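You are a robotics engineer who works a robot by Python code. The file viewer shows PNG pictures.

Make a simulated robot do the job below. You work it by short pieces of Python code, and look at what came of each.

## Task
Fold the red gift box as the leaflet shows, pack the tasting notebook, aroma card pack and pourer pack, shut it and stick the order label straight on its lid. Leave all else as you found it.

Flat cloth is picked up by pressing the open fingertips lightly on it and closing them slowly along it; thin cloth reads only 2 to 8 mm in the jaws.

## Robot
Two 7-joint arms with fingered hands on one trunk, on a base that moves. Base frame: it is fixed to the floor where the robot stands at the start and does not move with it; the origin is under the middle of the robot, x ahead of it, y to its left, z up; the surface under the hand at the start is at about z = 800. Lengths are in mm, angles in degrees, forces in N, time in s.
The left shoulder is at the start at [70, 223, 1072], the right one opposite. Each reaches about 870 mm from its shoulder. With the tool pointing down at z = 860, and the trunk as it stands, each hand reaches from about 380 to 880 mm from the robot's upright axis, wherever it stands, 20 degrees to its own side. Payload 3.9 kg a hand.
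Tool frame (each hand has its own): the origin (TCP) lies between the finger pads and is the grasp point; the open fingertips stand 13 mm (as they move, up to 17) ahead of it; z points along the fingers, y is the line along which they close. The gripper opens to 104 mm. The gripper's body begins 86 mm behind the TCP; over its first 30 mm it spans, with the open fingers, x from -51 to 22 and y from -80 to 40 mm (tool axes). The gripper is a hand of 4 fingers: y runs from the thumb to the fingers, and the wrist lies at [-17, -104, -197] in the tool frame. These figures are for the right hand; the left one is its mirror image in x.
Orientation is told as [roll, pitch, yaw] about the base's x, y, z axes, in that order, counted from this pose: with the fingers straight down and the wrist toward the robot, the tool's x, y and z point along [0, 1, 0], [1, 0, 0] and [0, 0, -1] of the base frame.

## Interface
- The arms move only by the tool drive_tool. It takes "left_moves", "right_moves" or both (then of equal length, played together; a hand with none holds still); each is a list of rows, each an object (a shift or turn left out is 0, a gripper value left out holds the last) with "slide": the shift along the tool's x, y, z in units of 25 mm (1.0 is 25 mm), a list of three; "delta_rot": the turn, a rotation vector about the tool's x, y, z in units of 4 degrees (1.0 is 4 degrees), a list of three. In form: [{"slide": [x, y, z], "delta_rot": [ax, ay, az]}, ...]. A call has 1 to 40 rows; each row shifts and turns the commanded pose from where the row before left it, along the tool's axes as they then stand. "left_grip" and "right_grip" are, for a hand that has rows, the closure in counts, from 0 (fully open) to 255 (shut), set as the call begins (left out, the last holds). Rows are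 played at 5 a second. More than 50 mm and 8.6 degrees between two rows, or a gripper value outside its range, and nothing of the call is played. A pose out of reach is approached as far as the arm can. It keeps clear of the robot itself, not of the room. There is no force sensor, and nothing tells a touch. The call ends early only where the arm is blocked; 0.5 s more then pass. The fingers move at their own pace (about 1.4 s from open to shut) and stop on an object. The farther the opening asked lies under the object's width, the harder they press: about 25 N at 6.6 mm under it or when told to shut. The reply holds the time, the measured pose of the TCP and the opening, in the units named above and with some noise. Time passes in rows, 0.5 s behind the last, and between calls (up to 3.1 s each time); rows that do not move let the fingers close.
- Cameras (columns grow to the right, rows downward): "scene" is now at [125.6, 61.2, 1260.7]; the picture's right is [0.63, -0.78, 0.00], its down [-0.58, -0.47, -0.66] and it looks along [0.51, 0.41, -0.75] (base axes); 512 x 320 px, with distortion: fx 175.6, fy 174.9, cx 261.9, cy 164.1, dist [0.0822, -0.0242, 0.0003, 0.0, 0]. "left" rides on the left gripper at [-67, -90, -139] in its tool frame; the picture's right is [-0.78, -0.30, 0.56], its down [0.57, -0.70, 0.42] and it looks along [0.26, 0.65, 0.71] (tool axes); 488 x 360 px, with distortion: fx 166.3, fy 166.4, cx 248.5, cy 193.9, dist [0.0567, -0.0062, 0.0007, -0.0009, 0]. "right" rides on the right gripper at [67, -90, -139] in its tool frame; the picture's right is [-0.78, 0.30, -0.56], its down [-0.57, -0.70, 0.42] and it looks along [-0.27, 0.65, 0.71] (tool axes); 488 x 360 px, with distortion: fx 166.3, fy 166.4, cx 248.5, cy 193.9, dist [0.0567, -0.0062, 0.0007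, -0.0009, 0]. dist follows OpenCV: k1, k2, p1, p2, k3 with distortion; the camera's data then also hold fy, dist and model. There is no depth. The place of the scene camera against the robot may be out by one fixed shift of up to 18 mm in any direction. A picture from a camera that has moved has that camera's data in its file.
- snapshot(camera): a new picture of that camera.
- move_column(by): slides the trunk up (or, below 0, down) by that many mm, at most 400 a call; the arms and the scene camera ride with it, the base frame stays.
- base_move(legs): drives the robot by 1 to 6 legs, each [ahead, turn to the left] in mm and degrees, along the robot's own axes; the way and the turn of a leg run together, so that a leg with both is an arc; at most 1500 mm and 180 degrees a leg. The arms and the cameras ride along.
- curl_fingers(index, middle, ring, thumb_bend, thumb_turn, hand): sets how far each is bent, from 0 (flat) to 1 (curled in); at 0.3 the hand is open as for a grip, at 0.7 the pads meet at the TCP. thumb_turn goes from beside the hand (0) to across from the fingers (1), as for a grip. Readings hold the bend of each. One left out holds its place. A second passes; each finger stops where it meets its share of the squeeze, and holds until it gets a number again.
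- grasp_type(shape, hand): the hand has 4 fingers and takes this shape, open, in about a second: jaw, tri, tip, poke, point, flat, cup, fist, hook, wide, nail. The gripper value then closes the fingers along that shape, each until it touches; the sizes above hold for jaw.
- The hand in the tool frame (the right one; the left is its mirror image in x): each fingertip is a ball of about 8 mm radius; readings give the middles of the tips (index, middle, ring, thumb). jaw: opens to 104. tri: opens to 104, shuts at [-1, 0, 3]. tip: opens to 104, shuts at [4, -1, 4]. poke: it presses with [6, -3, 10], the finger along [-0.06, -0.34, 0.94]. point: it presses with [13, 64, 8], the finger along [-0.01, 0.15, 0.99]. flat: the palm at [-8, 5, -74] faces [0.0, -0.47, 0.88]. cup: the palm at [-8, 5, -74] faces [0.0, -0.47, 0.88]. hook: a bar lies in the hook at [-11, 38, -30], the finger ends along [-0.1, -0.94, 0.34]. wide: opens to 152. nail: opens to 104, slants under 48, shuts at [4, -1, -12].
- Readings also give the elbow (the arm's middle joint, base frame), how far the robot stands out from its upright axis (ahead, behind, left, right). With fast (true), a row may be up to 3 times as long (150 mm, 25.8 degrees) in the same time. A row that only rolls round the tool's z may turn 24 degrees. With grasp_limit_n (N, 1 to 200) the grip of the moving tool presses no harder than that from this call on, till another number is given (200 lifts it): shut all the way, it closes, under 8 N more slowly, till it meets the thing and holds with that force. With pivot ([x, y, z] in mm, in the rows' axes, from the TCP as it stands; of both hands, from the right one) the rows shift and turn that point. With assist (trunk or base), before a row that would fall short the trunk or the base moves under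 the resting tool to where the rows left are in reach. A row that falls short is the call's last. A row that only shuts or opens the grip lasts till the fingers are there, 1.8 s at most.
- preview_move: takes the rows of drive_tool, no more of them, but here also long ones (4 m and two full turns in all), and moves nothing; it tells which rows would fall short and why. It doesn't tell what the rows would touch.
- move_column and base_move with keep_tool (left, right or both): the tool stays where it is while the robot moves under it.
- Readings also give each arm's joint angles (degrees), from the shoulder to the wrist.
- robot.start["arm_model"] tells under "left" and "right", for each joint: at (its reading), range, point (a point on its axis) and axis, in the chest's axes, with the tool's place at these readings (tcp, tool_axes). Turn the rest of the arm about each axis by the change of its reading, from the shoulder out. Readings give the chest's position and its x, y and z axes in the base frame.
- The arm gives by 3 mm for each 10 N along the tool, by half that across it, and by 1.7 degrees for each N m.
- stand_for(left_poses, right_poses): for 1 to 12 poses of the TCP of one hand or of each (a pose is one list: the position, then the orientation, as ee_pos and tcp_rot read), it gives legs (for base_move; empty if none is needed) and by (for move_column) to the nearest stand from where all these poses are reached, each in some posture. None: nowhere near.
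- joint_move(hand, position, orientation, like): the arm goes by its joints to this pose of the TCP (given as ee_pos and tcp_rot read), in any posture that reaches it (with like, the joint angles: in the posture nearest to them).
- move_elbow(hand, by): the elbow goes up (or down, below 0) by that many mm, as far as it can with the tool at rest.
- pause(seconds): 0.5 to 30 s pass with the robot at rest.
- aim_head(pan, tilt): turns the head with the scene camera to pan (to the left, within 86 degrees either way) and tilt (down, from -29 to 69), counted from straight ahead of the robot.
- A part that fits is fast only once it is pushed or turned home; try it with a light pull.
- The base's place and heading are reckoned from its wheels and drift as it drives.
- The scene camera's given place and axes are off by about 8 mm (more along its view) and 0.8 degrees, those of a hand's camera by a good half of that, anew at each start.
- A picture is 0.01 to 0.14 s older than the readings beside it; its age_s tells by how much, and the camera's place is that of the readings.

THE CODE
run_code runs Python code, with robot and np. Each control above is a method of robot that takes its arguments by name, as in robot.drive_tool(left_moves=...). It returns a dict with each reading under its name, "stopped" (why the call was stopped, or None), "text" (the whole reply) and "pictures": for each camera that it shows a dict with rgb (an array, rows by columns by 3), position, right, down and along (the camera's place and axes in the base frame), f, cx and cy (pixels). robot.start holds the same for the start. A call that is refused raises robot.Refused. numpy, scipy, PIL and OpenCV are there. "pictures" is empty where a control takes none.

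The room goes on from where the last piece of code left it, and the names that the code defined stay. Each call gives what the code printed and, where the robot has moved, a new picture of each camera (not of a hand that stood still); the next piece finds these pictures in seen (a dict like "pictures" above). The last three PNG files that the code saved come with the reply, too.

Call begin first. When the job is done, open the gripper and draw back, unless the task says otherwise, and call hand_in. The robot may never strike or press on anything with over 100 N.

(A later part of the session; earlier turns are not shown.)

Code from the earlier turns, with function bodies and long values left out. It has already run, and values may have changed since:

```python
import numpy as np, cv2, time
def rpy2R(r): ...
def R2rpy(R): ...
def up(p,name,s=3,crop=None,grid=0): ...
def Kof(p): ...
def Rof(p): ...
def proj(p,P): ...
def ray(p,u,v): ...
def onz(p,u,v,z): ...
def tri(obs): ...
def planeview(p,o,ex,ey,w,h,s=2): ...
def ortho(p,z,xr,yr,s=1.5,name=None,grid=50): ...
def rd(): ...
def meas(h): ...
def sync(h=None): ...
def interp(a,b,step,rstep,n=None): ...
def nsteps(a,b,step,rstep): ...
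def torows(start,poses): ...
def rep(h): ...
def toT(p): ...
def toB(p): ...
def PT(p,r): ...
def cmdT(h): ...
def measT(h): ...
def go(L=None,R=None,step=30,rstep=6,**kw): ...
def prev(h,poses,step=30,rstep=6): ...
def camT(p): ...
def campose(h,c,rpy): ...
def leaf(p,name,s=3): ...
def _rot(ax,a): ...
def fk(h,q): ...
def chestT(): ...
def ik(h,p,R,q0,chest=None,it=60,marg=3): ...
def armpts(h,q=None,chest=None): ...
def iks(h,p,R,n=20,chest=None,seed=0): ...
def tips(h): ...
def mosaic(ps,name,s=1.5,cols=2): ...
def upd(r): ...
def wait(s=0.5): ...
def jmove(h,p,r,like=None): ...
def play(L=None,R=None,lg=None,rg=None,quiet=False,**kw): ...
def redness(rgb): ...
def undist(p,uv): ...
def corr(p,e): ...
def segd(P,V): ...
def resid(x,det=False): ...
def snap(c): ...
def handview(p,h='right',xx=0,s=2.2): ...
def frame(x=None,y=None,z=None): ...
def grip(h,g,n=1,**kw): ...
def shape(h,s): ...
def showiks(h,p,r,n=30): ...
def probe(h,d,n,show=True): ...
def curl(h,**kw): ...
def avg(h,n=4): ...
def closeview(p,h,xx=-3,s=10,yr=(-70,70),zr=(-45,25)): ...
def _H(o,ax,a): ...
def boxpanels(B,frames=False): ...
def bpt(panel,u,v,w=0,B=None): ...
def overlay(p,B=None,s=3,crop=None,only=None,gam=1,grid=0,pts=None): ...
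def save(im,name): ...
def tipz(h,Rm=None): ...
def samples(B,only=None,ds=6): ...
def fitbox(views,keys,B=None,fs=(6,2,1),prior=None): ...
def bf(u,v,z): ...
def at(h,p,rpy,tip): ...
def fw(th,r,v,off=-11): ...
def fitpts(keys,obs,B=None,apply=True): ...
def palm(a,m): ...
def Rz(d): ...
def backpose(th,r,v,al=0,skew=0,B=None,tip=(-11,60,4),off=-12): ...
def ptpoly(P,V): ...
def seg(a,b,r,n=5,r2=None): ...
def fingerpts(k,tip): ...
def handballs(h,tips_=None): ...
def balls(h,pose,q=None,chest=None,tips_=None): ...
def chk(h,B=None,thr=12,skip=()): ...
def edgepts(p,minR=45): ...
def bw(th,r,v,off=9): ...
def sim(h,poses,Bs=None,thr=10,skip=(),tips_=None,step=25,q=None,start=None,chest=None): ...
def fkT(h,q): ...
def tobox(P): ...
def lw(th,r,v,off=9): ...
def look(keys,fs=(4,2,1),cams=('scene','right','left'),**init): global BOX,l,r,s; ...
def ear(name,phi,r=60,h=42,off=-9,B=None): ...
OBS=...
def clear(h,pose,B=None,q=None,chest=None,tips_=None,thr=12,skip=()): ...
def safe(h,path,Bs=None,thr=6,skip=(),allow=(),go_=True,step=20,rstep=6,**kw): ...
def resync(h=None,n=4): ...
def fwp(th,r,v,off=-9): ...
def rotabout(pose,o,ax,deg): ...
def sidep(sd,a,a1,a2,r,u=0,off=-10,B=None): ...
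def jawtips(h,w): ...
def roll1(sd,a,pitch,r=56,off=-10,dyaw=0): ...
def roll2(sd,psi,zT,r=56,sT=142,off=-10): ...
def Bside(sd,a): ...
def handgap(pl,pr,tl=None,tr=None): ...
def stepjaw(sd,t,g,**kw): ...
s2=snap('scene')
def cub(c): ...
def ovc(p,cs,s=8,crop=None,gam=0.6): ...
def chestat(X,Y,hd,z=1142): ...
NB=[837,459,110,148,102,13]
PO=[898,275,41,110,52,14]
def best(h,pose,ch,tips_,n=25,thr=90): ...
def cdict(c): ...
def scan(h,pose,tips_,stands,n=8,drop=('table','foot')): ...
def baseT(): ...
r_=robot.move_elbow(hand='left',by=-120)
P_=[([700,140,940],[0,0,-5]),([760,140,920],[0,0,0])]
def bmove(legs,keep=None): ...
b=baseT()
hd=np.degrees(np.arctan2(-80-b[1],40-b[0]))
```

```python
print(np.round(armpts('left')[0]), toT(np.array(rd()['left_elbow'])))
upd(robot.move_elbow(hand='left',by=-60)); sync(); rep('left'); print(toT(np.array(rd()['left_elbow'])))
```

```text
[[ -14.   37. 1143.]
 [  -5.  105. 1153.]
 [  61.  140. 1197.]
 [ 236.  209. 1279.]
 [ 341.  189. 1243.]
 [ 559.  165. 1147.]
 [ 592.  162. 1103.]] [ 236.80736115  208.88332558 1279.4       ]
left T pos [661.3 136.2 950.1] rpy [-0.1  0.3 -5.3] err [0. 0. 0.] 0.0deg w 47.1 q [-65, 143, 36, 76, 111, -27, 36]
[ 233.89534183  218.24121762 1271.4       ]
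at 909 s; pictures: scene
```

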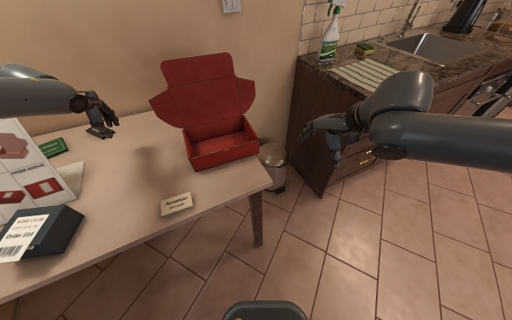

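```python
from scipy.optimize import least_squares
def selfmotion(h,q1s,pose=None,chest=None,q=None):
    p,Rm=pose or cmdT(h); ch=chest or chestT(); q=np.array(rd()[h+'_joint angles'] if q is None else q,float); out=[]
    for q1 in q1s:
        def f_(x):
            a,b=fk(h,np.r_[q1,x])[:2]; P=ch[0]+ch[1]@a; M=ch[1]@b
            return np.r_[P-p,200*cv2.Rodrigues(M@Rm.T)[0].ravel()]
        o=least_squares(f_,q[1:]); q=np.r_[q1,o.x]; out.append(q)
        print(np.round(q).astype(int).tolist(),round(float(np.linalg.norm(o.fun)),1),np.round(armpts(h,q,ch)[0][3]))
    return out
x=fk('left',np.array(rd()['left_joint angles'])); print([np.shape(a) for a in x])
_=selfmotion('left',range(-65,100,15))
```

```text
[(3,), (3, 3), (7, 3), (7, 3)]
[-65, 144, 35, 75, 113, -27, 34] 0.0 [ 235.  213. 1274.]
[-50, 156, 9, 84, 130, -13, 33] 21.0 [ 225.  163. 1319.]
[-35, 145, -2, 101, 80, -9, 74] 60.7 [ 187.  222. 1336.]
[-20, 120, -4, 107, 64, -21, 68] 86.2 [ 151.  319. 1274.]
[-5, 93, -5, 106, 56, -38, 52] 80.6 [ 145.  360. 1151.]
[10, 74, -6, 100, 51, -55, 39] 52.8 [ 175.  330. 1066.]
[25, 62, -7, 89, 46, -71, 28] 16.0 [ 221.  276. 1034.]
[40, 28, 22, 77, 12, -88, 1] 0.0 [257. 128. 978.]
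[55, 12, 47, 72, -15, -86, -18] 0.0 [ 271.   33. 1007.]
[70, 6, 70, 69, -36, -79, -31] 0.0 [ 280.  -19. 1062.]
[85, 6, 93, 67, -55, -70, -40] 0.0 [ 285.  -42. 1127.]
at 909 s; pictures: none, as the robot has not moved
```

```python
P_=[([560,100,970],[0,0,-10])]
sim('left',P_,thr=50); print(prev('left',P_)[:200])
go(L=P_); print(toT(np.array(rd()['left_elbow'])))
_=selfmotion('left',range(int(rd()['left_joint angles'][0]),70,15))
```

```text
0 [-34, 128, 15, 110, 82, -32, 58] ikerr 0 elb [170, 288, 1296] {}
every row is in reach
left fingertips at the last pose, as now bent (base frame): [[529.0, 273.0, 966.0], [526.0, 294.0, 966.0], [522.0, 314.0, 970.0], [465.0, 273.0, 966.0]]
left T pos [558.9  98.9 969.7] rpy [ -0.1  -0.1 -10.3] err [-1.1 -1.1 -0.3] 0.3deg w 47.1 q [-37, 124, 21, 110, 80, -35, 57]
[ 170.52266823  298.65436481 1278.7       ]
[-37, 124, 21, 110, 80, -35, 57] 0.0 [ 170.  298. 1283.]
[-22, 136, -1, 114, 82, -22, 63] 10.3 [ 161.  264. 1330.]
[-7, 108, -4, 117, 69, -43, 56] 21.9 [ 147.  345. 1225.]
[8, 83, -5, 114, 60, -66, 44] 6.4 [ 170.  343. 1109.]
[23, 99, -28, 114, 68, -54, 51] 0.0 [ 174.  339. 1189.]
[38, 103, -46, 115, 70, -50, 53] 0.0 [ 174.  335. 1212.]
[53, 105, -62, 116, 70, -48, 53] 0.0 [ 174.  332. 1223.]
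[68, 105, -79, 116, 70, -47, 54] 0.0 [ 174.  330. 1231.]
at 910 s; pictures: scene, left
```

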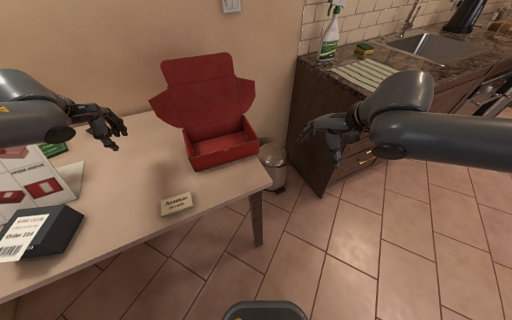

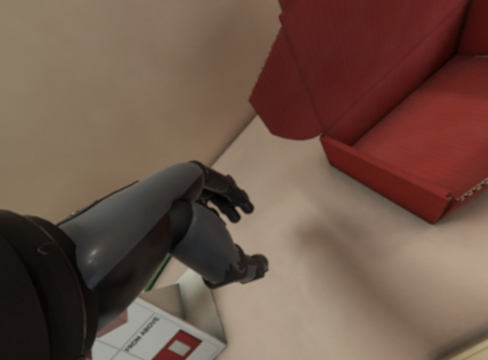

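```python
q0=np.array(rd()['left_joint angles']); q1=np.array([38,103,-46,115,70,-50,53.])
PP=np.array([armpts('left',q0+(q1-q0)*t)[1] for t in np.linspace(0,1,9)]); print(np.round(PP))
if np.abs(PP-PP[0]).max()<70:
    jmove('left',[560,100,975],[0,0,-10],like=q1.tolist()); sync(); rep('left')
```

```text
[[560.  99. 970.]
 [563. 124. 982.]
 [564. 142. 988.]
 [564. 153. 989.]
 [564. 156. 987.]
 [563. 152. 983.]
 [562. 140. 977.]
 [561. 123. 972.]
 [559. 100. 969.]]
left T pos [560.1  98.5 974.8] rpy [ -0.1   0.  -10.2] err [ 0.1 -1.5 -0.2] 0.2deg w 47.1 q [33, 102, -40, 115, 70, -51, 52]
left T pos [560.1  98.5 974.8] rpy [ -0.1   0.  -10.2] err [0. 0. 0.] 0.0deg w 47.1 q [33, 102, -40, 115, 70, -51, 52]
at 913 s; pictures: scene, left
```

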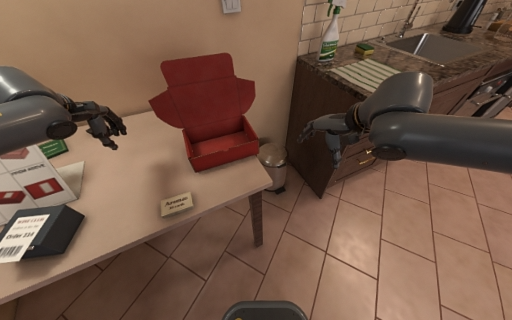

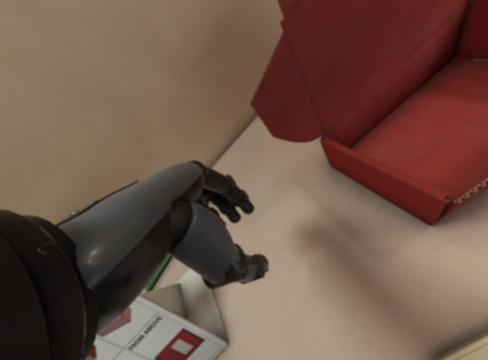

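```python
b=baseT(); hd=np.degrees(np.arctan2(-80-b[1],40-b[0])); print(b,hd)
bmove([[0,hd-b[2]]],'left')
go(L=([640,130,950],[0,0,-5]))
bmove([[100,0]],'left')
go(L=([780,140,920],[0,0,5]))
b=baseT(); bmove([[40-b[0],0]],'left')
go(L=([830,150,900],[0,0,20])); rep('right')
```

```text
[-138.4  -77.8  -23.2 1143.3] -0.7065264900378375
base None [-138.6  -76.1   -1.2 1139.5] False [ 64.  58. -54.  95.  59. -68.  42.]
left T pos [640.5 131.  948.6] rpy [-0.1  0.2 -5.5] err [ 0.5  1.  -1.4] 0.5deg w 47.1 q [68, 47, -56, 69, 60, -62, 33]
base None [-3.9000e+01 -7.8200e+01 -1.1000e+00  1.1362e+03] False [ 57.  64. -53. 102.  56. -66.  48.]
left T pos [777.8 139.  920.8] rpy [0.  0.  4.9] err [-2.2 -1.   0.8] 0.1deg w 47.1 q [72, 36, -59, 50, 55, -59, 37]
base None [ 3.9100e+01 -8.0400e+01 -9.0000e-01  1.1362e+03] False [ 61.  53. -56.  84.  49. -66.  52.]
left T pos [832.4 148.8 900.6] rpy [ 0.2 -0.1 20.2] err [ 2.4 -1.2  0.6] 0.3deg w 47.1 q [67, 40, -60, 61, 44, -67, 60]
right T pos [ 551.9 -243.   975.9] rpy [-0.1  0.  30.3] err [ 0.4 -0.4 -0.5] 0.2deg w 111.1 q [73, 90, -72, 137, 72, -49, 42]
at 926 s; pictures: scene, right, left
```

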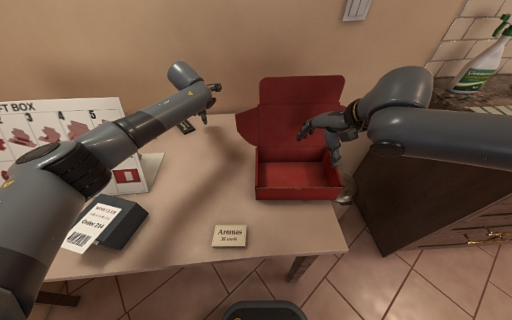

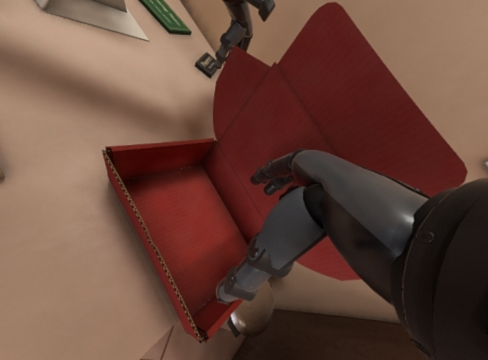

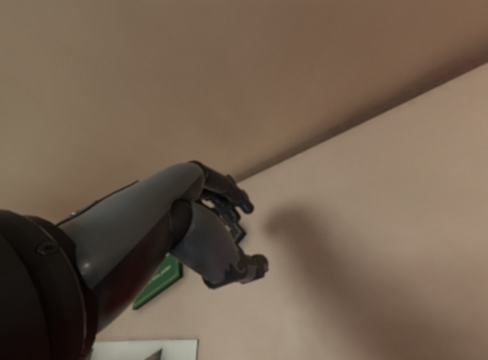

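```python
s=snap('scene'); r=snap('right'); l=snap('left')
sA=s
def ovp(p,polys,s=4,crop=None,gam=0.8):
    crop=crop or (0,0,p['rgb'].shape[1],p['rgb'].shape[0])
    im=p['rgb'][crop[1]:crop[3],crop[0]:crop[2]]; im=(255*(im/255.)**gam).astype(np.uint8)
    im=cv2.resize(im,None,fx=s,fy=s,interpolation=cv2.INTER_CUBIC)
    for V in polys:
        V=np.array(V,float)
        for i in range(len(V)):
            L_=np.linspace(V[i],V[(i+1)%len(V)],20); ok=((L_-p['position'])@p['along'])>0.45*np.linalg.norm(L_-p['position'],axis=1)
            if ok.sum()<2: continue
            uv=proj(p,L_[ok]); q=((uv-np.array(crop[:2])+0.5)*s).astype(np.int32); cv2.polylines(im,[q],False,(0,255,255),1,cv2.LINE_AA)
    return im
save(ovp(s,[OBS['leaflet'],OBS['foot'],OBS['dispTop'],cub(PO)[4:]],s=5,crop=(0,70,220,270)),'a.png')
save(ovp(r,[OBS['leaflet'],OBS['foot'],cub(NB)[4:],cub(PO)[4:]],s=5,crop=(40,0,260,110)),'b.png')
save(overlay(r,s=2.2,gam=0.7),'c.png')
```

```text
at 926 s; pictures: a.png, b.png, c.png
```

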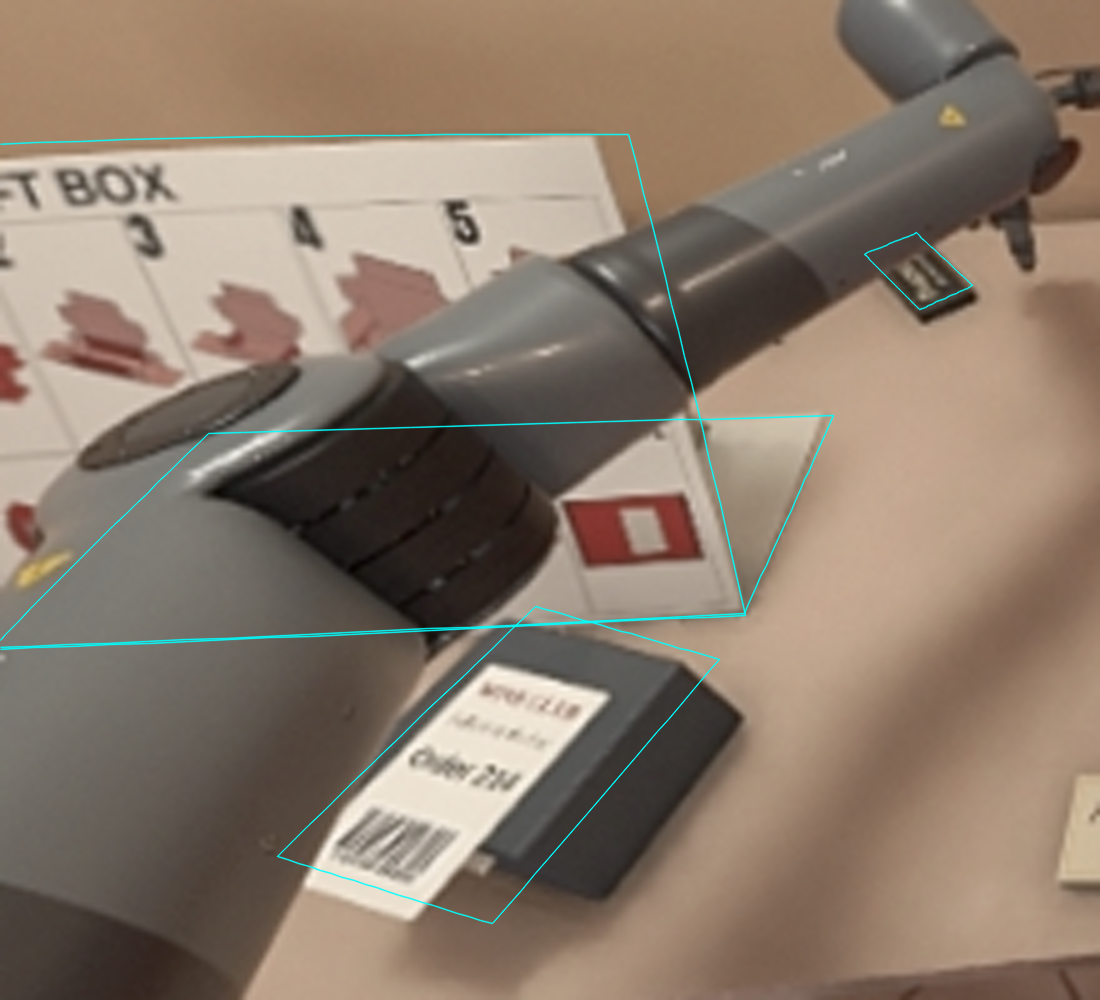

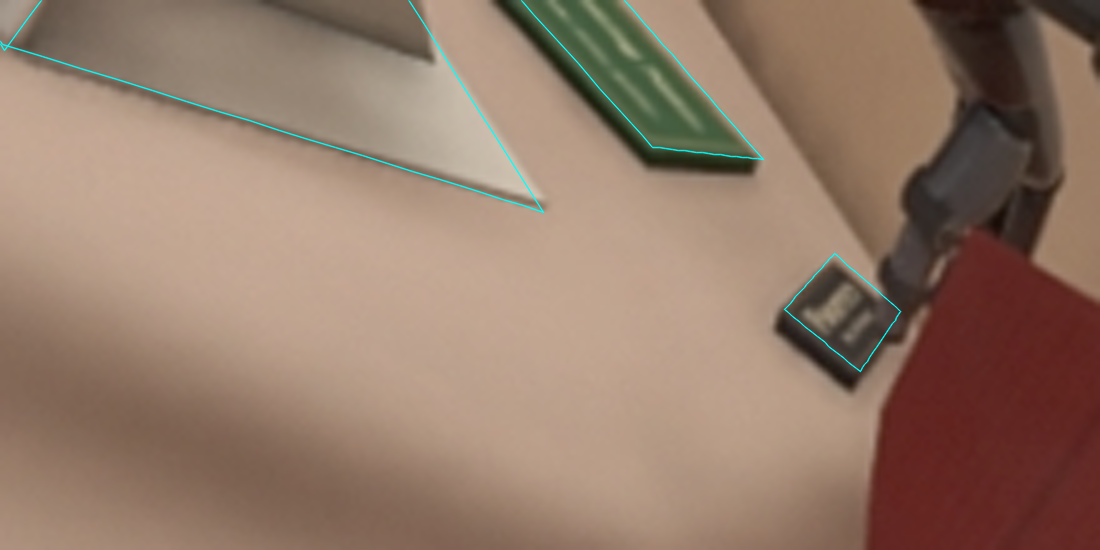

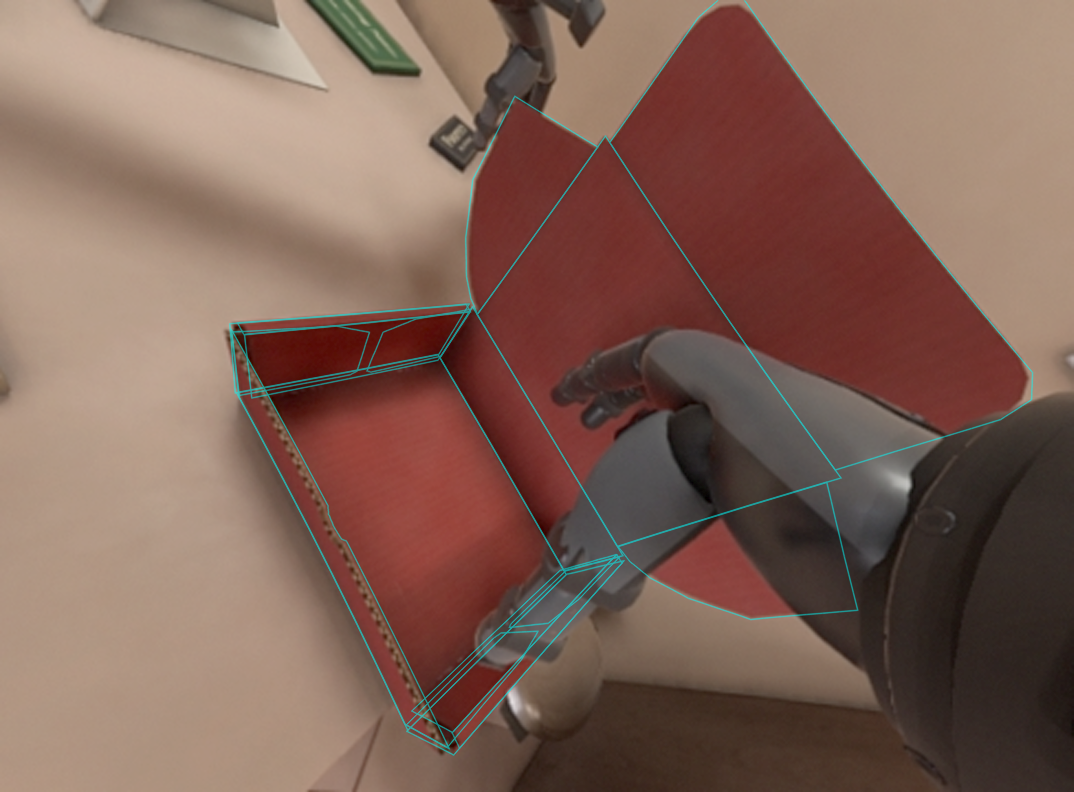

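```python
d=ray(sA,118.7,97.2); d=np.array(d[1] if isinstance(d,tuple) else d); t=(299-sA['position'][1])/d[1]; print(sA['position']+t*d)
print(tri([(sA,118.7,97.2),(s2,67,96.5)]))
```

```text
[ 674.83919193  299.         1066.14991991]
(array([ 729.99285127,  342.22846765, 1037.15628911]), [array([ 0.2, -0.5]), array([-0.2,  0.5])])
at 926 s; pictures: none, as the robot has not moved
```

```python
OBS['leaflet']=np.array([[533,297,800],[680,299,1068],[670,760,1068],[523,760,800.]])
bmove([[0,-20]],'left')
go(L=([870,200,890],[0,0,35]))
shape('left','wide'); print(rd()['left_fingertips'],rd()['left_bend'],rd()['left_gripper_width'])
bmove([[0,-20]],'left'); rep('left'); print(toT(np.array(rd()['left_elbow'])))
sim('left',[([898,275,860],[0,0,41]),([898,275,800],[0,0,41])],thr=70)
```

```text
base None [  40.1  -79.4  -21.  1139.4] False [ 43.  75. -47.  86.  48. -66.  69.]
left T pos [871.  199.5 890.2] rpy [ 0.  0. 35.] err [ 1.  -0.5  0.2] 0.0deg w 47.1 q [49, 67, -49, 68, 46, -70, 73]
[[-15.3, 81.5, -13.0], [10.8, 79.1, -10.5], [37.1, 80.3, -13.7], [-0.3, -83.2, -11.4]] [0.15, 0.19, 0.16, 0.0, 0.96] 142.9
base None [  40.4  -79.   -41.2 1142.5] False [ 10. 104. -40.  84.  66. -52.  86.]
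left T pos [870.9 195.7 888.8] rpy [ 0.1  0.  34.6] err [0. 0. 0.] 0.0deg w 151.4 q [10, 104, -40, 84, 66, -52, 86]
[ 449.12072637  233.29059807 1197.9       ]
  0 [15, 93, -41, 63, 67, -51, 76] ikerr 0 elb [467, 225, 1144] {'f0-wall': 36, 'f1-wall': 52, 'fore-leaflet': 50, 'f0-table': 66, 'f1-table': 65, 'f2-wall': 69, 'f2-table': 70, 'thumb-table': 66}
  1 [16, 84, -44, 56, 62, -47, 77] ikerr 0 elb [473, 213, 1105] {'f0-wall': 36, 'f0-table': 6, 'f1-wall': 52, 'f1-table': 5, 'f2-wall': 69, 'f2-table': 10, 'thumb-table': 6, 'fore-leaflet': 48}
at 936 s; pictures: scene, right, left
```

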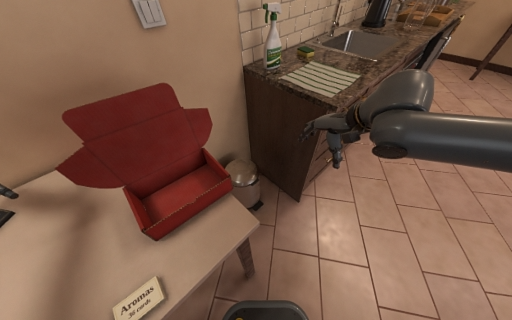

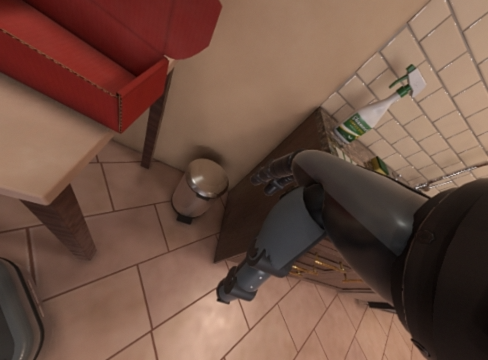

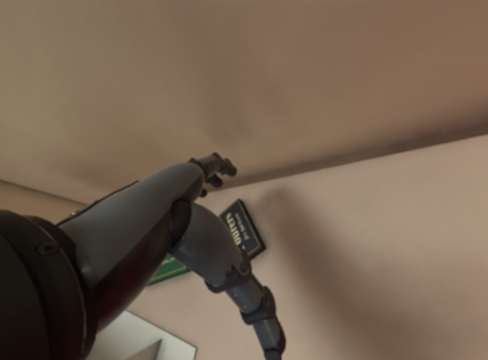

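```python
upd(robot.aim_head(pan=60,tilt=35)); sync()
grip('left',35); wait(0.5); print(rd()['left_fingertips'],rd()['left_gripper_width'])
go(L=([860,215,860],[0,0,41]))
l=snap('left'); s=snap('scene'); save(ovc(l,[PO]),'a.png'); save(ovp(s,[OBS['leaflet'],cub(PO)[4:],cub(NB)[4:]],s=3,crop=(100,40,400,260)),'b.png')
```

```text
[[-14.3, 71.0, -6.8], [11.1, 74.6, -4.1], [35.8, 73.0, -9.7], [0.3, -72.1, -4.5]] 130.5
left T pos [858.7 215.1 861.1] rpy [ 0.1 -0.2 41.2] err [-1.3  0.1  1.1] 0.3deg w 130.5 q [8, 102, -41, 83, 64, -53, 93]
at 941 s; pictures: scene, left, a.png, b.png
```

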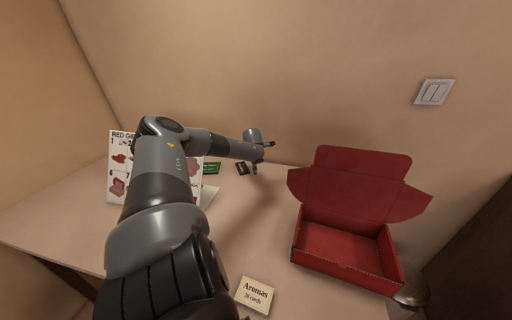

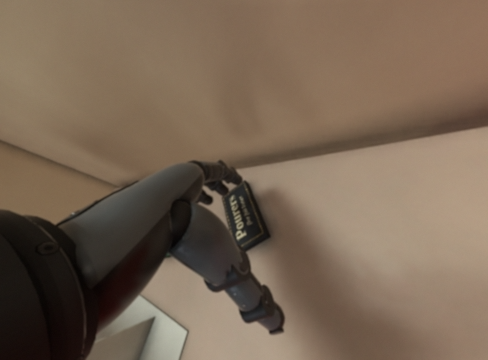

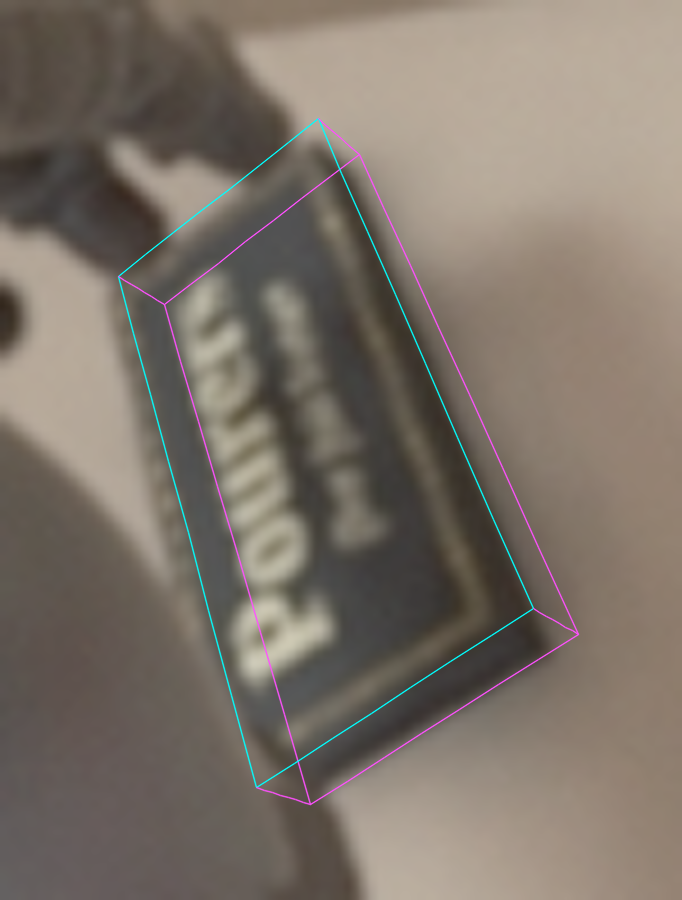

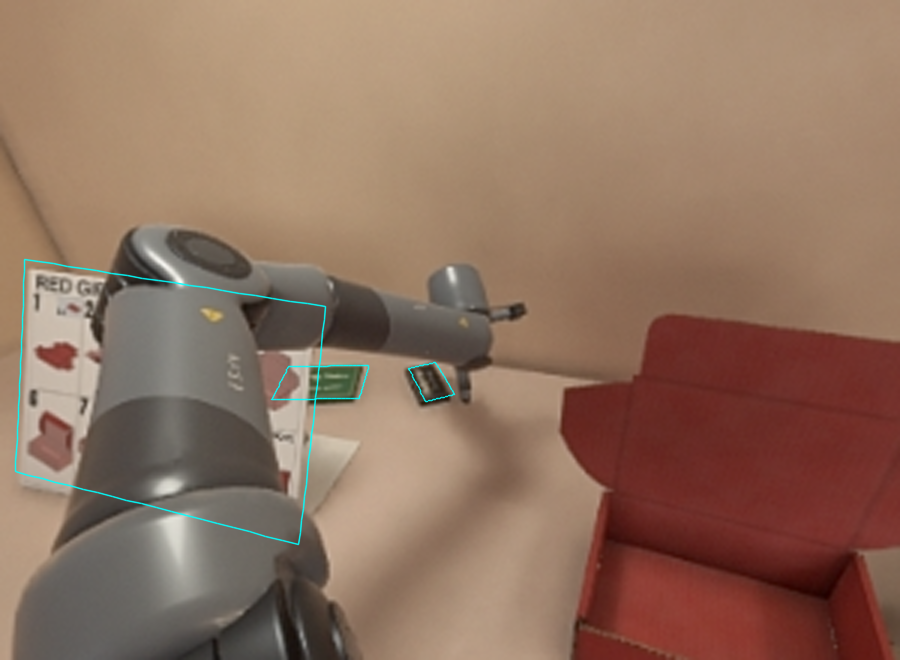

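```python
PO=[894,275,40,104,48,14]
c=np.array([894,275,0])+np.array([np.sin(np.radians(40)),-np.cos(np.radians(40)),0])*2
safe('left',[(c+[0,0,860],[0,0,40]),(c+[0,0,830],[0,0,40])],thr=25,allow=('f0-table','f1-table','f2-table','thumb-table'))
l=snap('left'); save(ovp(l,[cub(PO)[4:]],s=4,crop=(130,110,350,360),gam=0.6),'a.png')
print(np.round(tips('left')))
```

```text
left T pos [894.  274.9 831.5] rpy [ 0.   0.1 40.1] err [-1.3  1.4  1.5] 0.1deg w 130.5 q [14, 90, -42, 62, 64, -49, 77]
[[958. 310. 838.]
 [944. 331. 835.]
 [927. 349. 841.]
 [839. 229. 836.]]
at 943 s; pictures: scene, left, a.png
```

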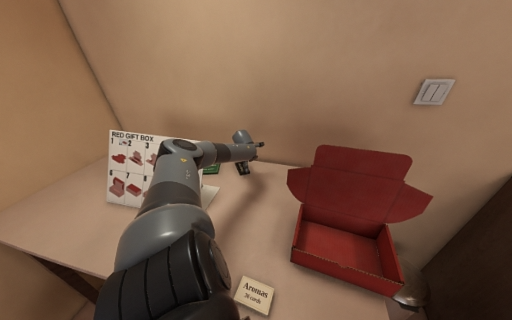

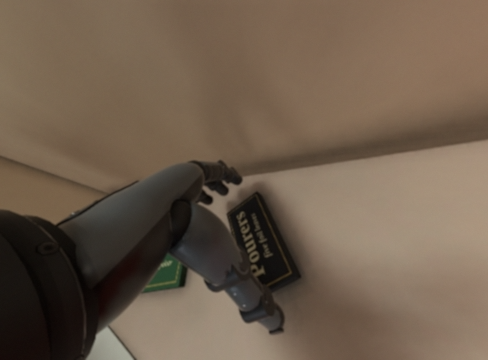

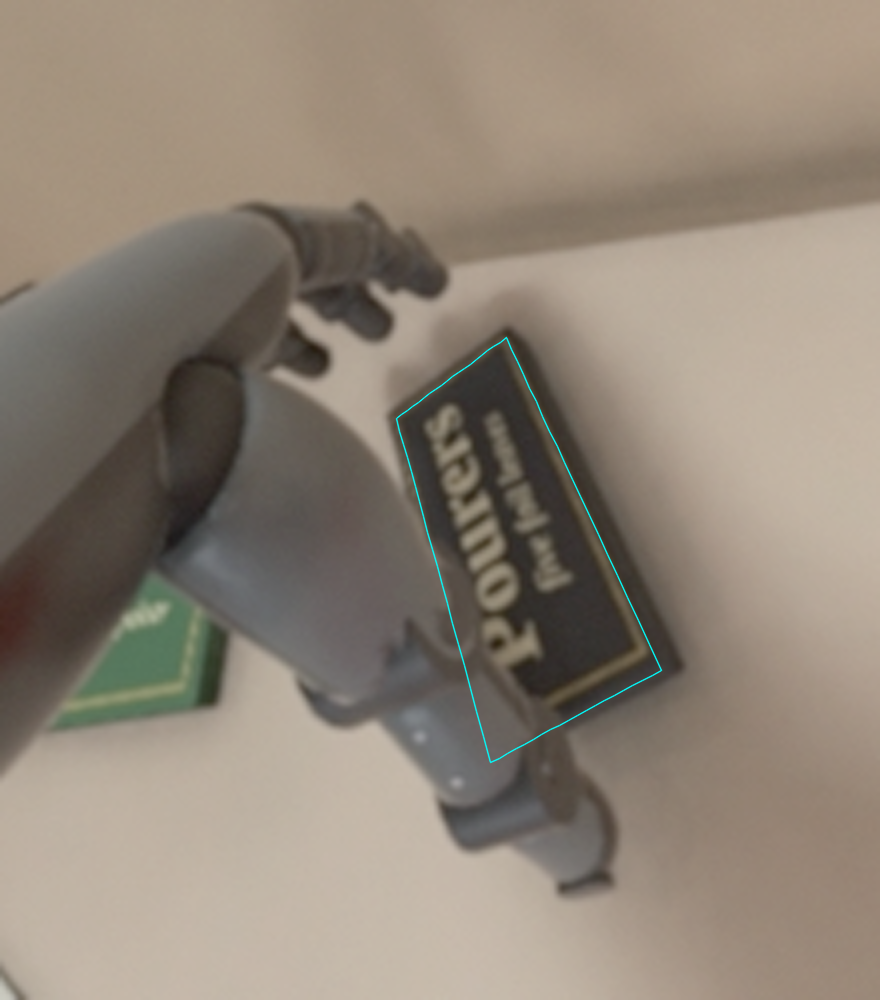

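```python
c=np.array([897,275,0.])
go(L=(c+[0,0,811.5],[0,0,40]),step=8)
grip('left',100,grasp_limit_n=12); wait(0.6); rep('left'); print(rd()['left_fingertips'])
go(L=(c+[0,0,845],[0,0,40]),step=8); print(rd()['left_fingertips'])
```

```text
left T pos [898.3 275.2 812.4] rpy [ 0.   0.1 40.1] err [1.3 0.2 0.9] 0.1deg w 130.5 q [15, 86, -43, 58, 63, -48, 76]
left T pos [897.6 274.4 812.7] rpy [ 0.2  0.1 40. ] err [ 0.6 -0.6  1.2] 0.2deg w 96.8 q [15, 86, -43, 58, 63, -48, 76]
[[-12.5, 60.6, 1.4], [10.8, 59.8, 2.9], [35.2, 59.1, 0.3], [-0.3, -61.6, 0.0]]
left T pos [897.5 277.  845.5] rpy [ 0.1 -0.1 40. ] err [0.5 2.  0.5] 0.1deg w 105.1 q [14, 91, -41, 62, 65, -50, 75]
[[-11.8, 58.6, 2.7], [10.9, 59.2, 4.2], [34.8, 58.2, 0.1], [0.6, -62.5, -0.2]]
at 947 s; pictures: scene, left
```

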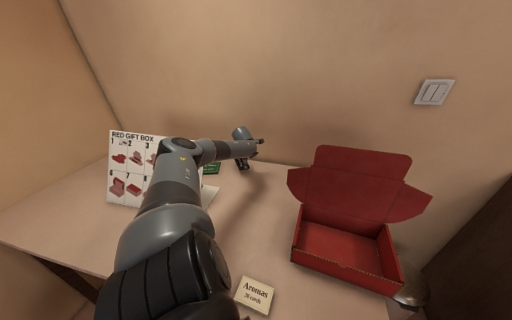

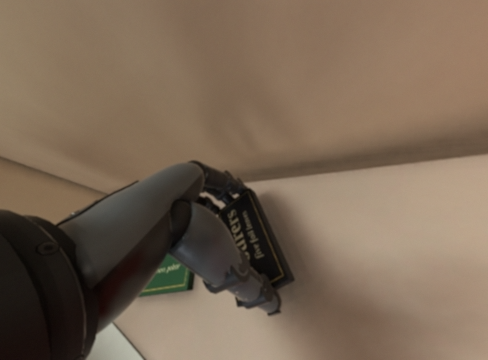

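```python
TA=('f0-table','f1-table','f2-table','thumb-table')
safe('left',[([860,200,850],[0,0,25]),([790,110,845],[0,0,0])],thr=25,allow=TA)
go(L=([790,110,812],[0,0,0]),step=8)
grip('left',40); wait(0.5)
go(L=([790,110,880],[0,0,0]),step=15)
l=snap('left'); PO=[790,110,0,108,50,14]; save(ovc(l,[PO]),'a.png'); print(toT(np.array(rd()['left_elbow'])))
```

```text
NOT MOVED {} ikerr 0 qmax [ 14. 119. -40. 105.  66. -19.  96.] 
Traceback (most recent call last):
  File "code159", line 2, in <module>
    safe('left',[([860,200,850],[0,0,25]),([790,110,845],[0,0,0])],thr=25,allow=TA)
    ~~~~^^^^^^^^^^^^^^^^^^^^^^^^^^^^^^^^^^^^^^^^^^^^^^^^^^^^^^^^^^^^^^^^^^^^^^^^^^^
  File "code93", line 19, in safe
    print('NOT MOVED',bad,'ikerr %.0f'%em,'qmax',np.round(qmax),tx[:160] if 'short' in tx else ''); raise RuntimeError('unsafe')
                                                                                                    ^^^^^^^^^^^^^^^^^^^^^^^^^^^^
RuntimeError: unsafe
at 947 s; pictures: scene
```

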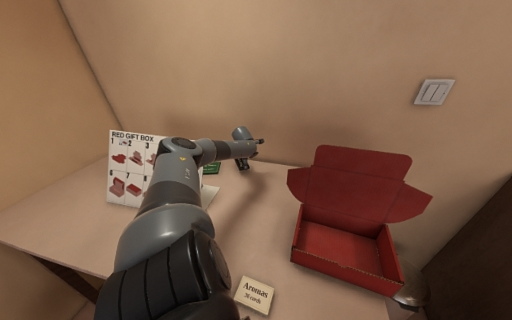

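```python
_=selfmotion('left',range(14,100,10))
print()
_=selfmotion('left',range(14,100,10),pose=(np.array([860,150,850.]),rpy2R([0,0,20])))
```

```text
[14, 91, -41, 62, 66, -50, 76] 0.0 [ 467.  225. 1136.]
[24, 94, -58, 63, 71, -46, 78] 0.0 [ 472.  219. 1154.]
[34, 96, -72, 64, 74, -43, 79] 0.0 [ 476.  212. 1166.]
[44, 97, -86, 64, 77, -41, 80] 0.0 [ 480.  206. 1175.]
[54, 97, -99, 64, 79, -39, 81] 0.0 [ 484.  200. 1183.]
[64, 96, -112, 64, 82, -36, 82] 0.0 [ 488.  192. 1191.]
[74, 94, -126, 64, 86, -34, 82] 0.0 [ 493.  182. 1199.]
[84, 91, -142, 63, 92, -30, 82] 0.0 [ 500.  167. 1209.]
[94, 78, -171, 61, 122, -20, 72] 0.1 [ 522.  112. 1219.]

[14, 103, -49, 89, 61, -41, 83] 0.0 [ 453.  234. 1192.]
[24, 104, -61, 89, 61, -40, 85] 0.0 [ 455.  231. 1199.]
[34, 105, -72, 90, 61, -39, 85] 0.0 [ 457.  228. 1204.]
[44, 105, -83, 90, 61, -38, 86] 0.0 [ 458.  225. 1209.]
[54, 105, -94, 90, 61, -37, 87] 0.0 [ 459.  222. 1212.]
[64, 105, -105, 90, 60, -36, 88] 0.0 [ 461.  219. 1216.]
[74, 105, -116, 90, 60, -35, 88] 0.0 [ 462.  216. 1220.]
[84, 104, -127, 89, 60, -34, 89] 0.0 [ 464.  213. 1224.]
[94, 103, -138, 89, 60, -33, 90] 0.0 [ 466.  208. 1230.]
at 947 s; pictures: none, as the robot has not moved
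```

```python
upd(robot.move_elbow(hand='left',by=35)); sync(); rep('left')
P_=[([860,200,850],[0,0,25]),([810,100,845],[0,0,0])]
sim('left',P_,thr=30); print(prev('left',P_)[:60])
```

```text
left T pos [898.1 274.3 846.1] rpy [ 0.1  0.  40. ] err [0. 0. 0.] 0.0deg w 105.1 q [35, 96, -74, 63, 75, -43, 79]
  0 [33, 106, -74, 87, 64, -36, 86] ikerr 0 elb [452, 230, 1211] {}
  1 [31, 112, -74, 103, 51, -26, 84] ikerr 0 elb [437, 236, 1234] {}
every row is in reach
left fingertips at the last pose, as n
at 948 s; pictures: scene
```

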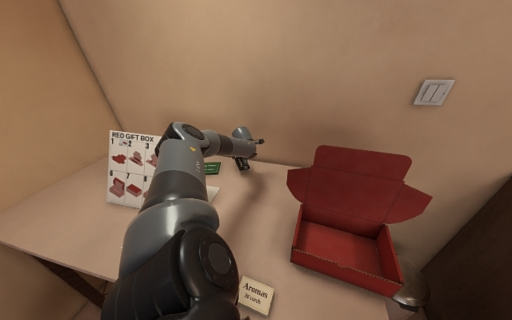

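```python
go(L=P_,step=20)
go(L=([810,100,812],[0,0,0]),step=8)
grip('left',40); wait(0.5)
go(L=([830,120,870],[0,0,10]),step=15)
l=snap('left'); PO=[810,100,0,108,50,14]; save(ovc(l,[PO]),'a.png'); print(toT(np.array(rd()['left_elbow'])))
```

```text
left T pos [807.3 100.2 843.9] rpy [-0.1 -0.2 -0. ] err [-2.7  0.2 -1.1] 0.2deg w 101.7 q [29, 112, -72, 103, 50, -25, 85]
left T pos [809.7  99.3 812.9] rpy [-0.3 -0.5 -0.1] err [-0.3 -0.7  0.9] 0.6deg w 101.8 q [26, 108, -73, 100, 43, -23, 91]
left T pos [829.6 119.9 869.5] rpy [-0.3  0.1 10. ] err [-0.4 -0.1 -0.5] 0.3deg w 120.9 q [31, 112, -70, 100, 59, -33, 83]
[ 437.08145457  234.26318975 1235.6       ]
at 957 s; pictures: scene, left, a.png
```

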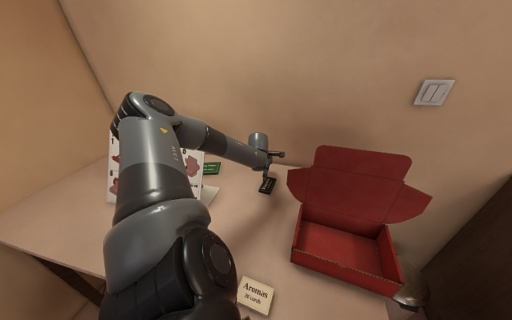

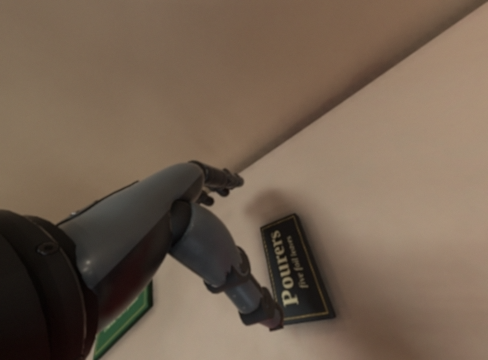

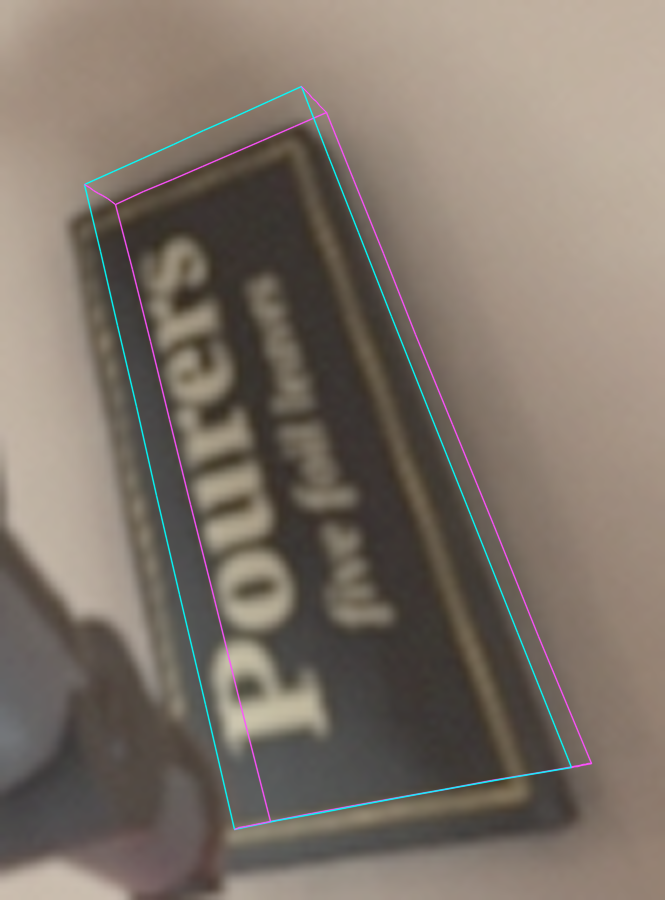

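```python
PO=[802,102,1,108,50,14]
IX=np.array([-12,59.5,2.]); TB=np.array([0,-61,0.])
def rodr(ax,deg): return cv2.Rodrigues(np.array(ax,float)/np.linalg.norm(ax)*np.radians(deg))[0]
def pinchpose(c,hd,rho):
    d=(IX-TB)/np.linalg.norm(IX-TB); R0=rpy2R([0,0,hd]); e=np.array([np.cos(np.radians(hd)),np.sin(np.radians(hd)),0])
    a=R0@d; R1=rodr(np.cross(a,e),np.degrees(np.arccos(a@e)))@R0; R2_=rodr(e,rho)@R1
    return (np.array(c,float)-R2_@((IX+TB)/2),R2_)
def nbp(s_,z,rho=52,NBc=None):
    n=NBc or NB; a=np.radians(n[2]); e=np.array([np.cos(a),np.sin(a),0])
    return pinchpose(np.array([n[0],n[1],z])+e*s_,n[2]-90,rho)
for rho in (45,55,62):
    print(rho); sim('left',[nbp(-170,860,rho),nbp(-100,825,rho),nbp(-56,810,rho)],thr=75,tips_=np.array([[-14,71,-7],[11,74,-4],[36,73,-10],[0,-72,-4.]]))
```

```text
45
  0 [40, 81, -74, 51, 46, -66, 56] ikerr 0 elb [504, 166, 1116] {'f0-table': 58, 'f1-table': 66, 'f2-table': 75, 'thumb-table': 53, 'f0-wall': 39, 'f1-wall': 40, 'f2-wall': 51, 'palm-wall': 63}
  1 [32, 83, -75, 49, 47, -57, 59] ikerr 0 elb [490, 188, 1109] {'f0-wall': 45, 'f0-table': 23, 'f1-wall': 45, 'f1-table': 39, 'f2-wall': 57, 'thumb-table': 18, 'palm-wall': 69, 'cam-table': 53, 'fore-leaflet': 54, 'f2-table': 60, 'palm-table': 73}
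  2 [27, 84, -76, 47, 49, -51, 60] ikerr 0 elb [483, 198, 1104] {'f0-wall': 68, 'f0-table': 8, 'f1-wall': 69, 'f1-table': 24, 'f2-table': 45, 'thumb-foot': 63, 'thumb-table': 3, 'palm-table': 58, 'cam-table': 38, 'fore-leaflet': 26}
55
  0 [42, 74, -77, 42, 40, -70, 52] ikerr 0 elb [512, 138, 1092] {'f0-table': 57, 'f1-table': 67, 'thumb-table': 52, 'cam-wingL': 75, 'fore-wingL': 68, 'f0-wall': 37, 'f1-wall': 37, 'f2-wall': 47, 'palm-wall': 60, 'cam-table': 60}
  1 [34, 76, -78, 41, 42, -62, 56] ikerr 0 elb [498, 165, 1083] {'f0-wall': 43, 'f0-table': 22, 'f1-wall': 42, 'f1-table': 40, 'f2-wall': 53, 'thumb-table': 17, 'palm-wall': 66, 'cam-table': 25, 'f2-table': 64, 'palm-table': 61}
  2 [29, 77, -78, 39, 43, -56, 57] ikerr 0 elb [490, 176, 1076] {'f0-wall': 67, 'f0-table': 7, 'f1-wall': 66, 'f1-table': 25, 'f2-table': 49, 'thumb-foot': 63, 'thumb-table': 2, 'palm-table': 46, 'flange-table': 66, 'cam-table': 10, 'fore-leaflet': 46}
62
  0 [44, 67, -81, 33, 37, -70, 49] ikerr 0 elb [516, 112, 1071] {'f0-table': 56, 'f1-table': 67, 'thumb-table': 52, 'cam-wingL': 74, 'fore-wingL': 60, 'f0-wall': 36, 'f1-wall': 35, 'f2-wall': 44, 'palm-wall': 58, 'cam-table': 40}
  1 [36, 70, -81, 32, 39, -63, 53] ikerr 0 elb [502, 141, 1059] {'f0-wall': 42, 'f0-table': 21, 'f1-wall': 41, 'f1-table': 41, 'f2-wall': 50, 'thumb-table': 17, 'palm-wall': 64, 'cam-table': 5, 'palm-table': 52, 'f2-table': 66, 'flange-table': 69}
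  2 [31, 70, -81, 29, 40, -58, 54] ikerr 0 elb [493, 152, 1050] {'f0-wall': 66, 'f0-table': 6, 'f1-wall': 64, 'f1-table': 26, 'f2-wall': 74, 'f2-table': 51, 'thumb-foot': 63, 'thumb-table': 2, 'palm-table': 37, 'flange-table': 54, 'cam-table': -10, 'wrist-table': 63, 'fore-table': 21, 'fore-leaflet': 62}
at 957 s; pictures: none, as the robot has not moved
```

```python
grip('left',25); 
safe('left',[nbp(-230,880,25),nbp(-170,860,45)],thr=25)
l=snap('left'); s=snap('scene'); save(ovp(l,[cub(NB)[4:],OBS['foot']],s=2.4,gam=0.7),'a.png'); save(ovp(s,[OBS['leaflet'],cub(NB)[4:]],s=5,crop=(150,100,330,230)),'b.png')
print(toT(np.array(rd()['left_elbow'])))
```

```text
left T pos [893.2 303.4 863.6] rpy [45.  -4.6 23.4] err [-0.8  0.8 -1.4] 0.2deg w 132.3 q [42, 82, -79, 52, 48, -65, 57]
[ 505.3528667  163.1625267 1122.2      ]
at 967 s; pictures: scene, left, a.png, b.png
```

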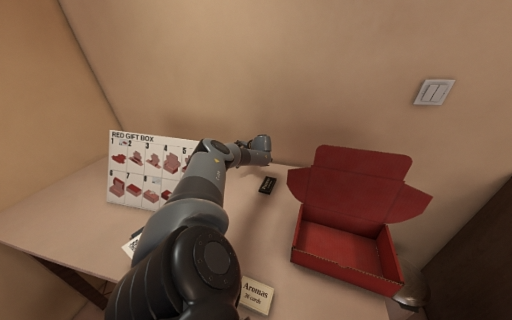

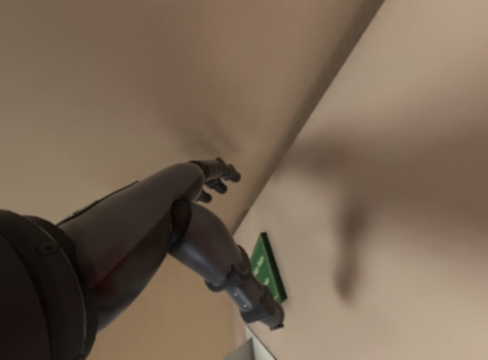

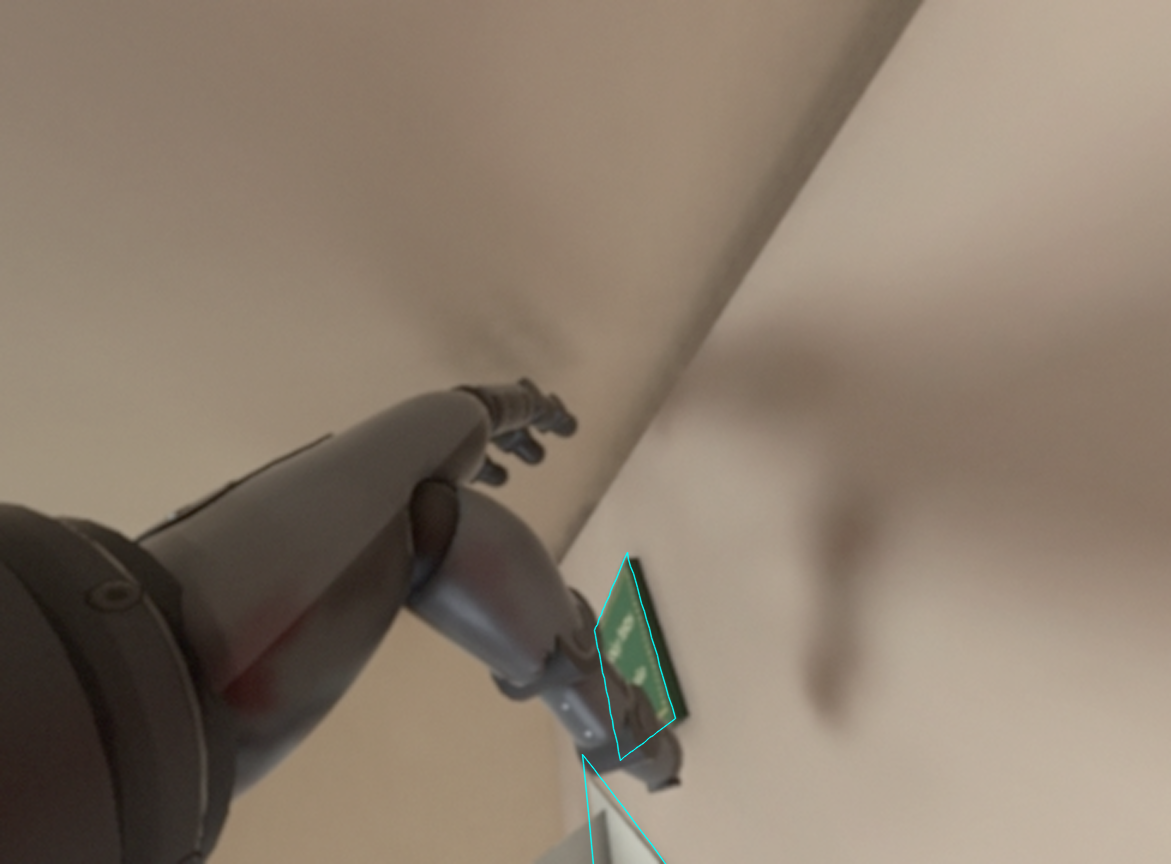

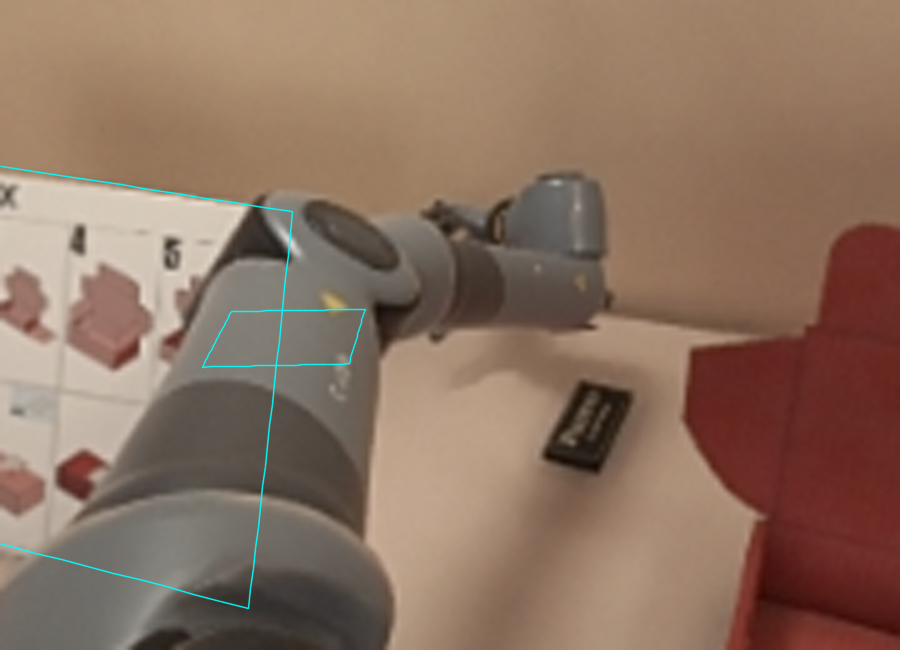

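```python
safe('left',[nbp(-100,825,50)],thr=20,allow=TA)
l=snap('left'); save(ovp(l,[cub(NB)[4:],cub(NB)[:4]],s=4,crop=(150,120,350,360),gam=0.7),'a.png')
print(toT(np.array(rd()['left_elbow'])), np.round(tips('left')), np.round(cub(NB)[4:]))
sim('left',[nbp(-60,810,50)],thr=60)
```

```text
left T pos [869.6 368.  829. ] rpy [49.5 -4.8 23.2] err [-0.7  0.  -1.3] 0.5deg w 132.3 q [35, 81, -80, 48, 46, -59, 59]
[ 495.94483651  177.61275051 1098.6       ] [[945. 383. 830.]
 [938. 399. 848.]
 [930. 411. 870.]
 [806. 337. 825.]] [[910. 407. 813.]
 [860. 546. 813.]
 [764. 511. 813.]
 [814. 372. 813.]]
  0 [31, 81, -81, 44, 47, -54, 60] ikerr 0 elb [489, 186, 1094] {'f0-table': 9, 'f1-table': 27, 'f2-table': 48, 'thumb-table': 2, 'cam-table': 25, 'fore-leaflet': 39, 'palm-table': 53}
at 968 s; pictures: scene, left, a.png
```

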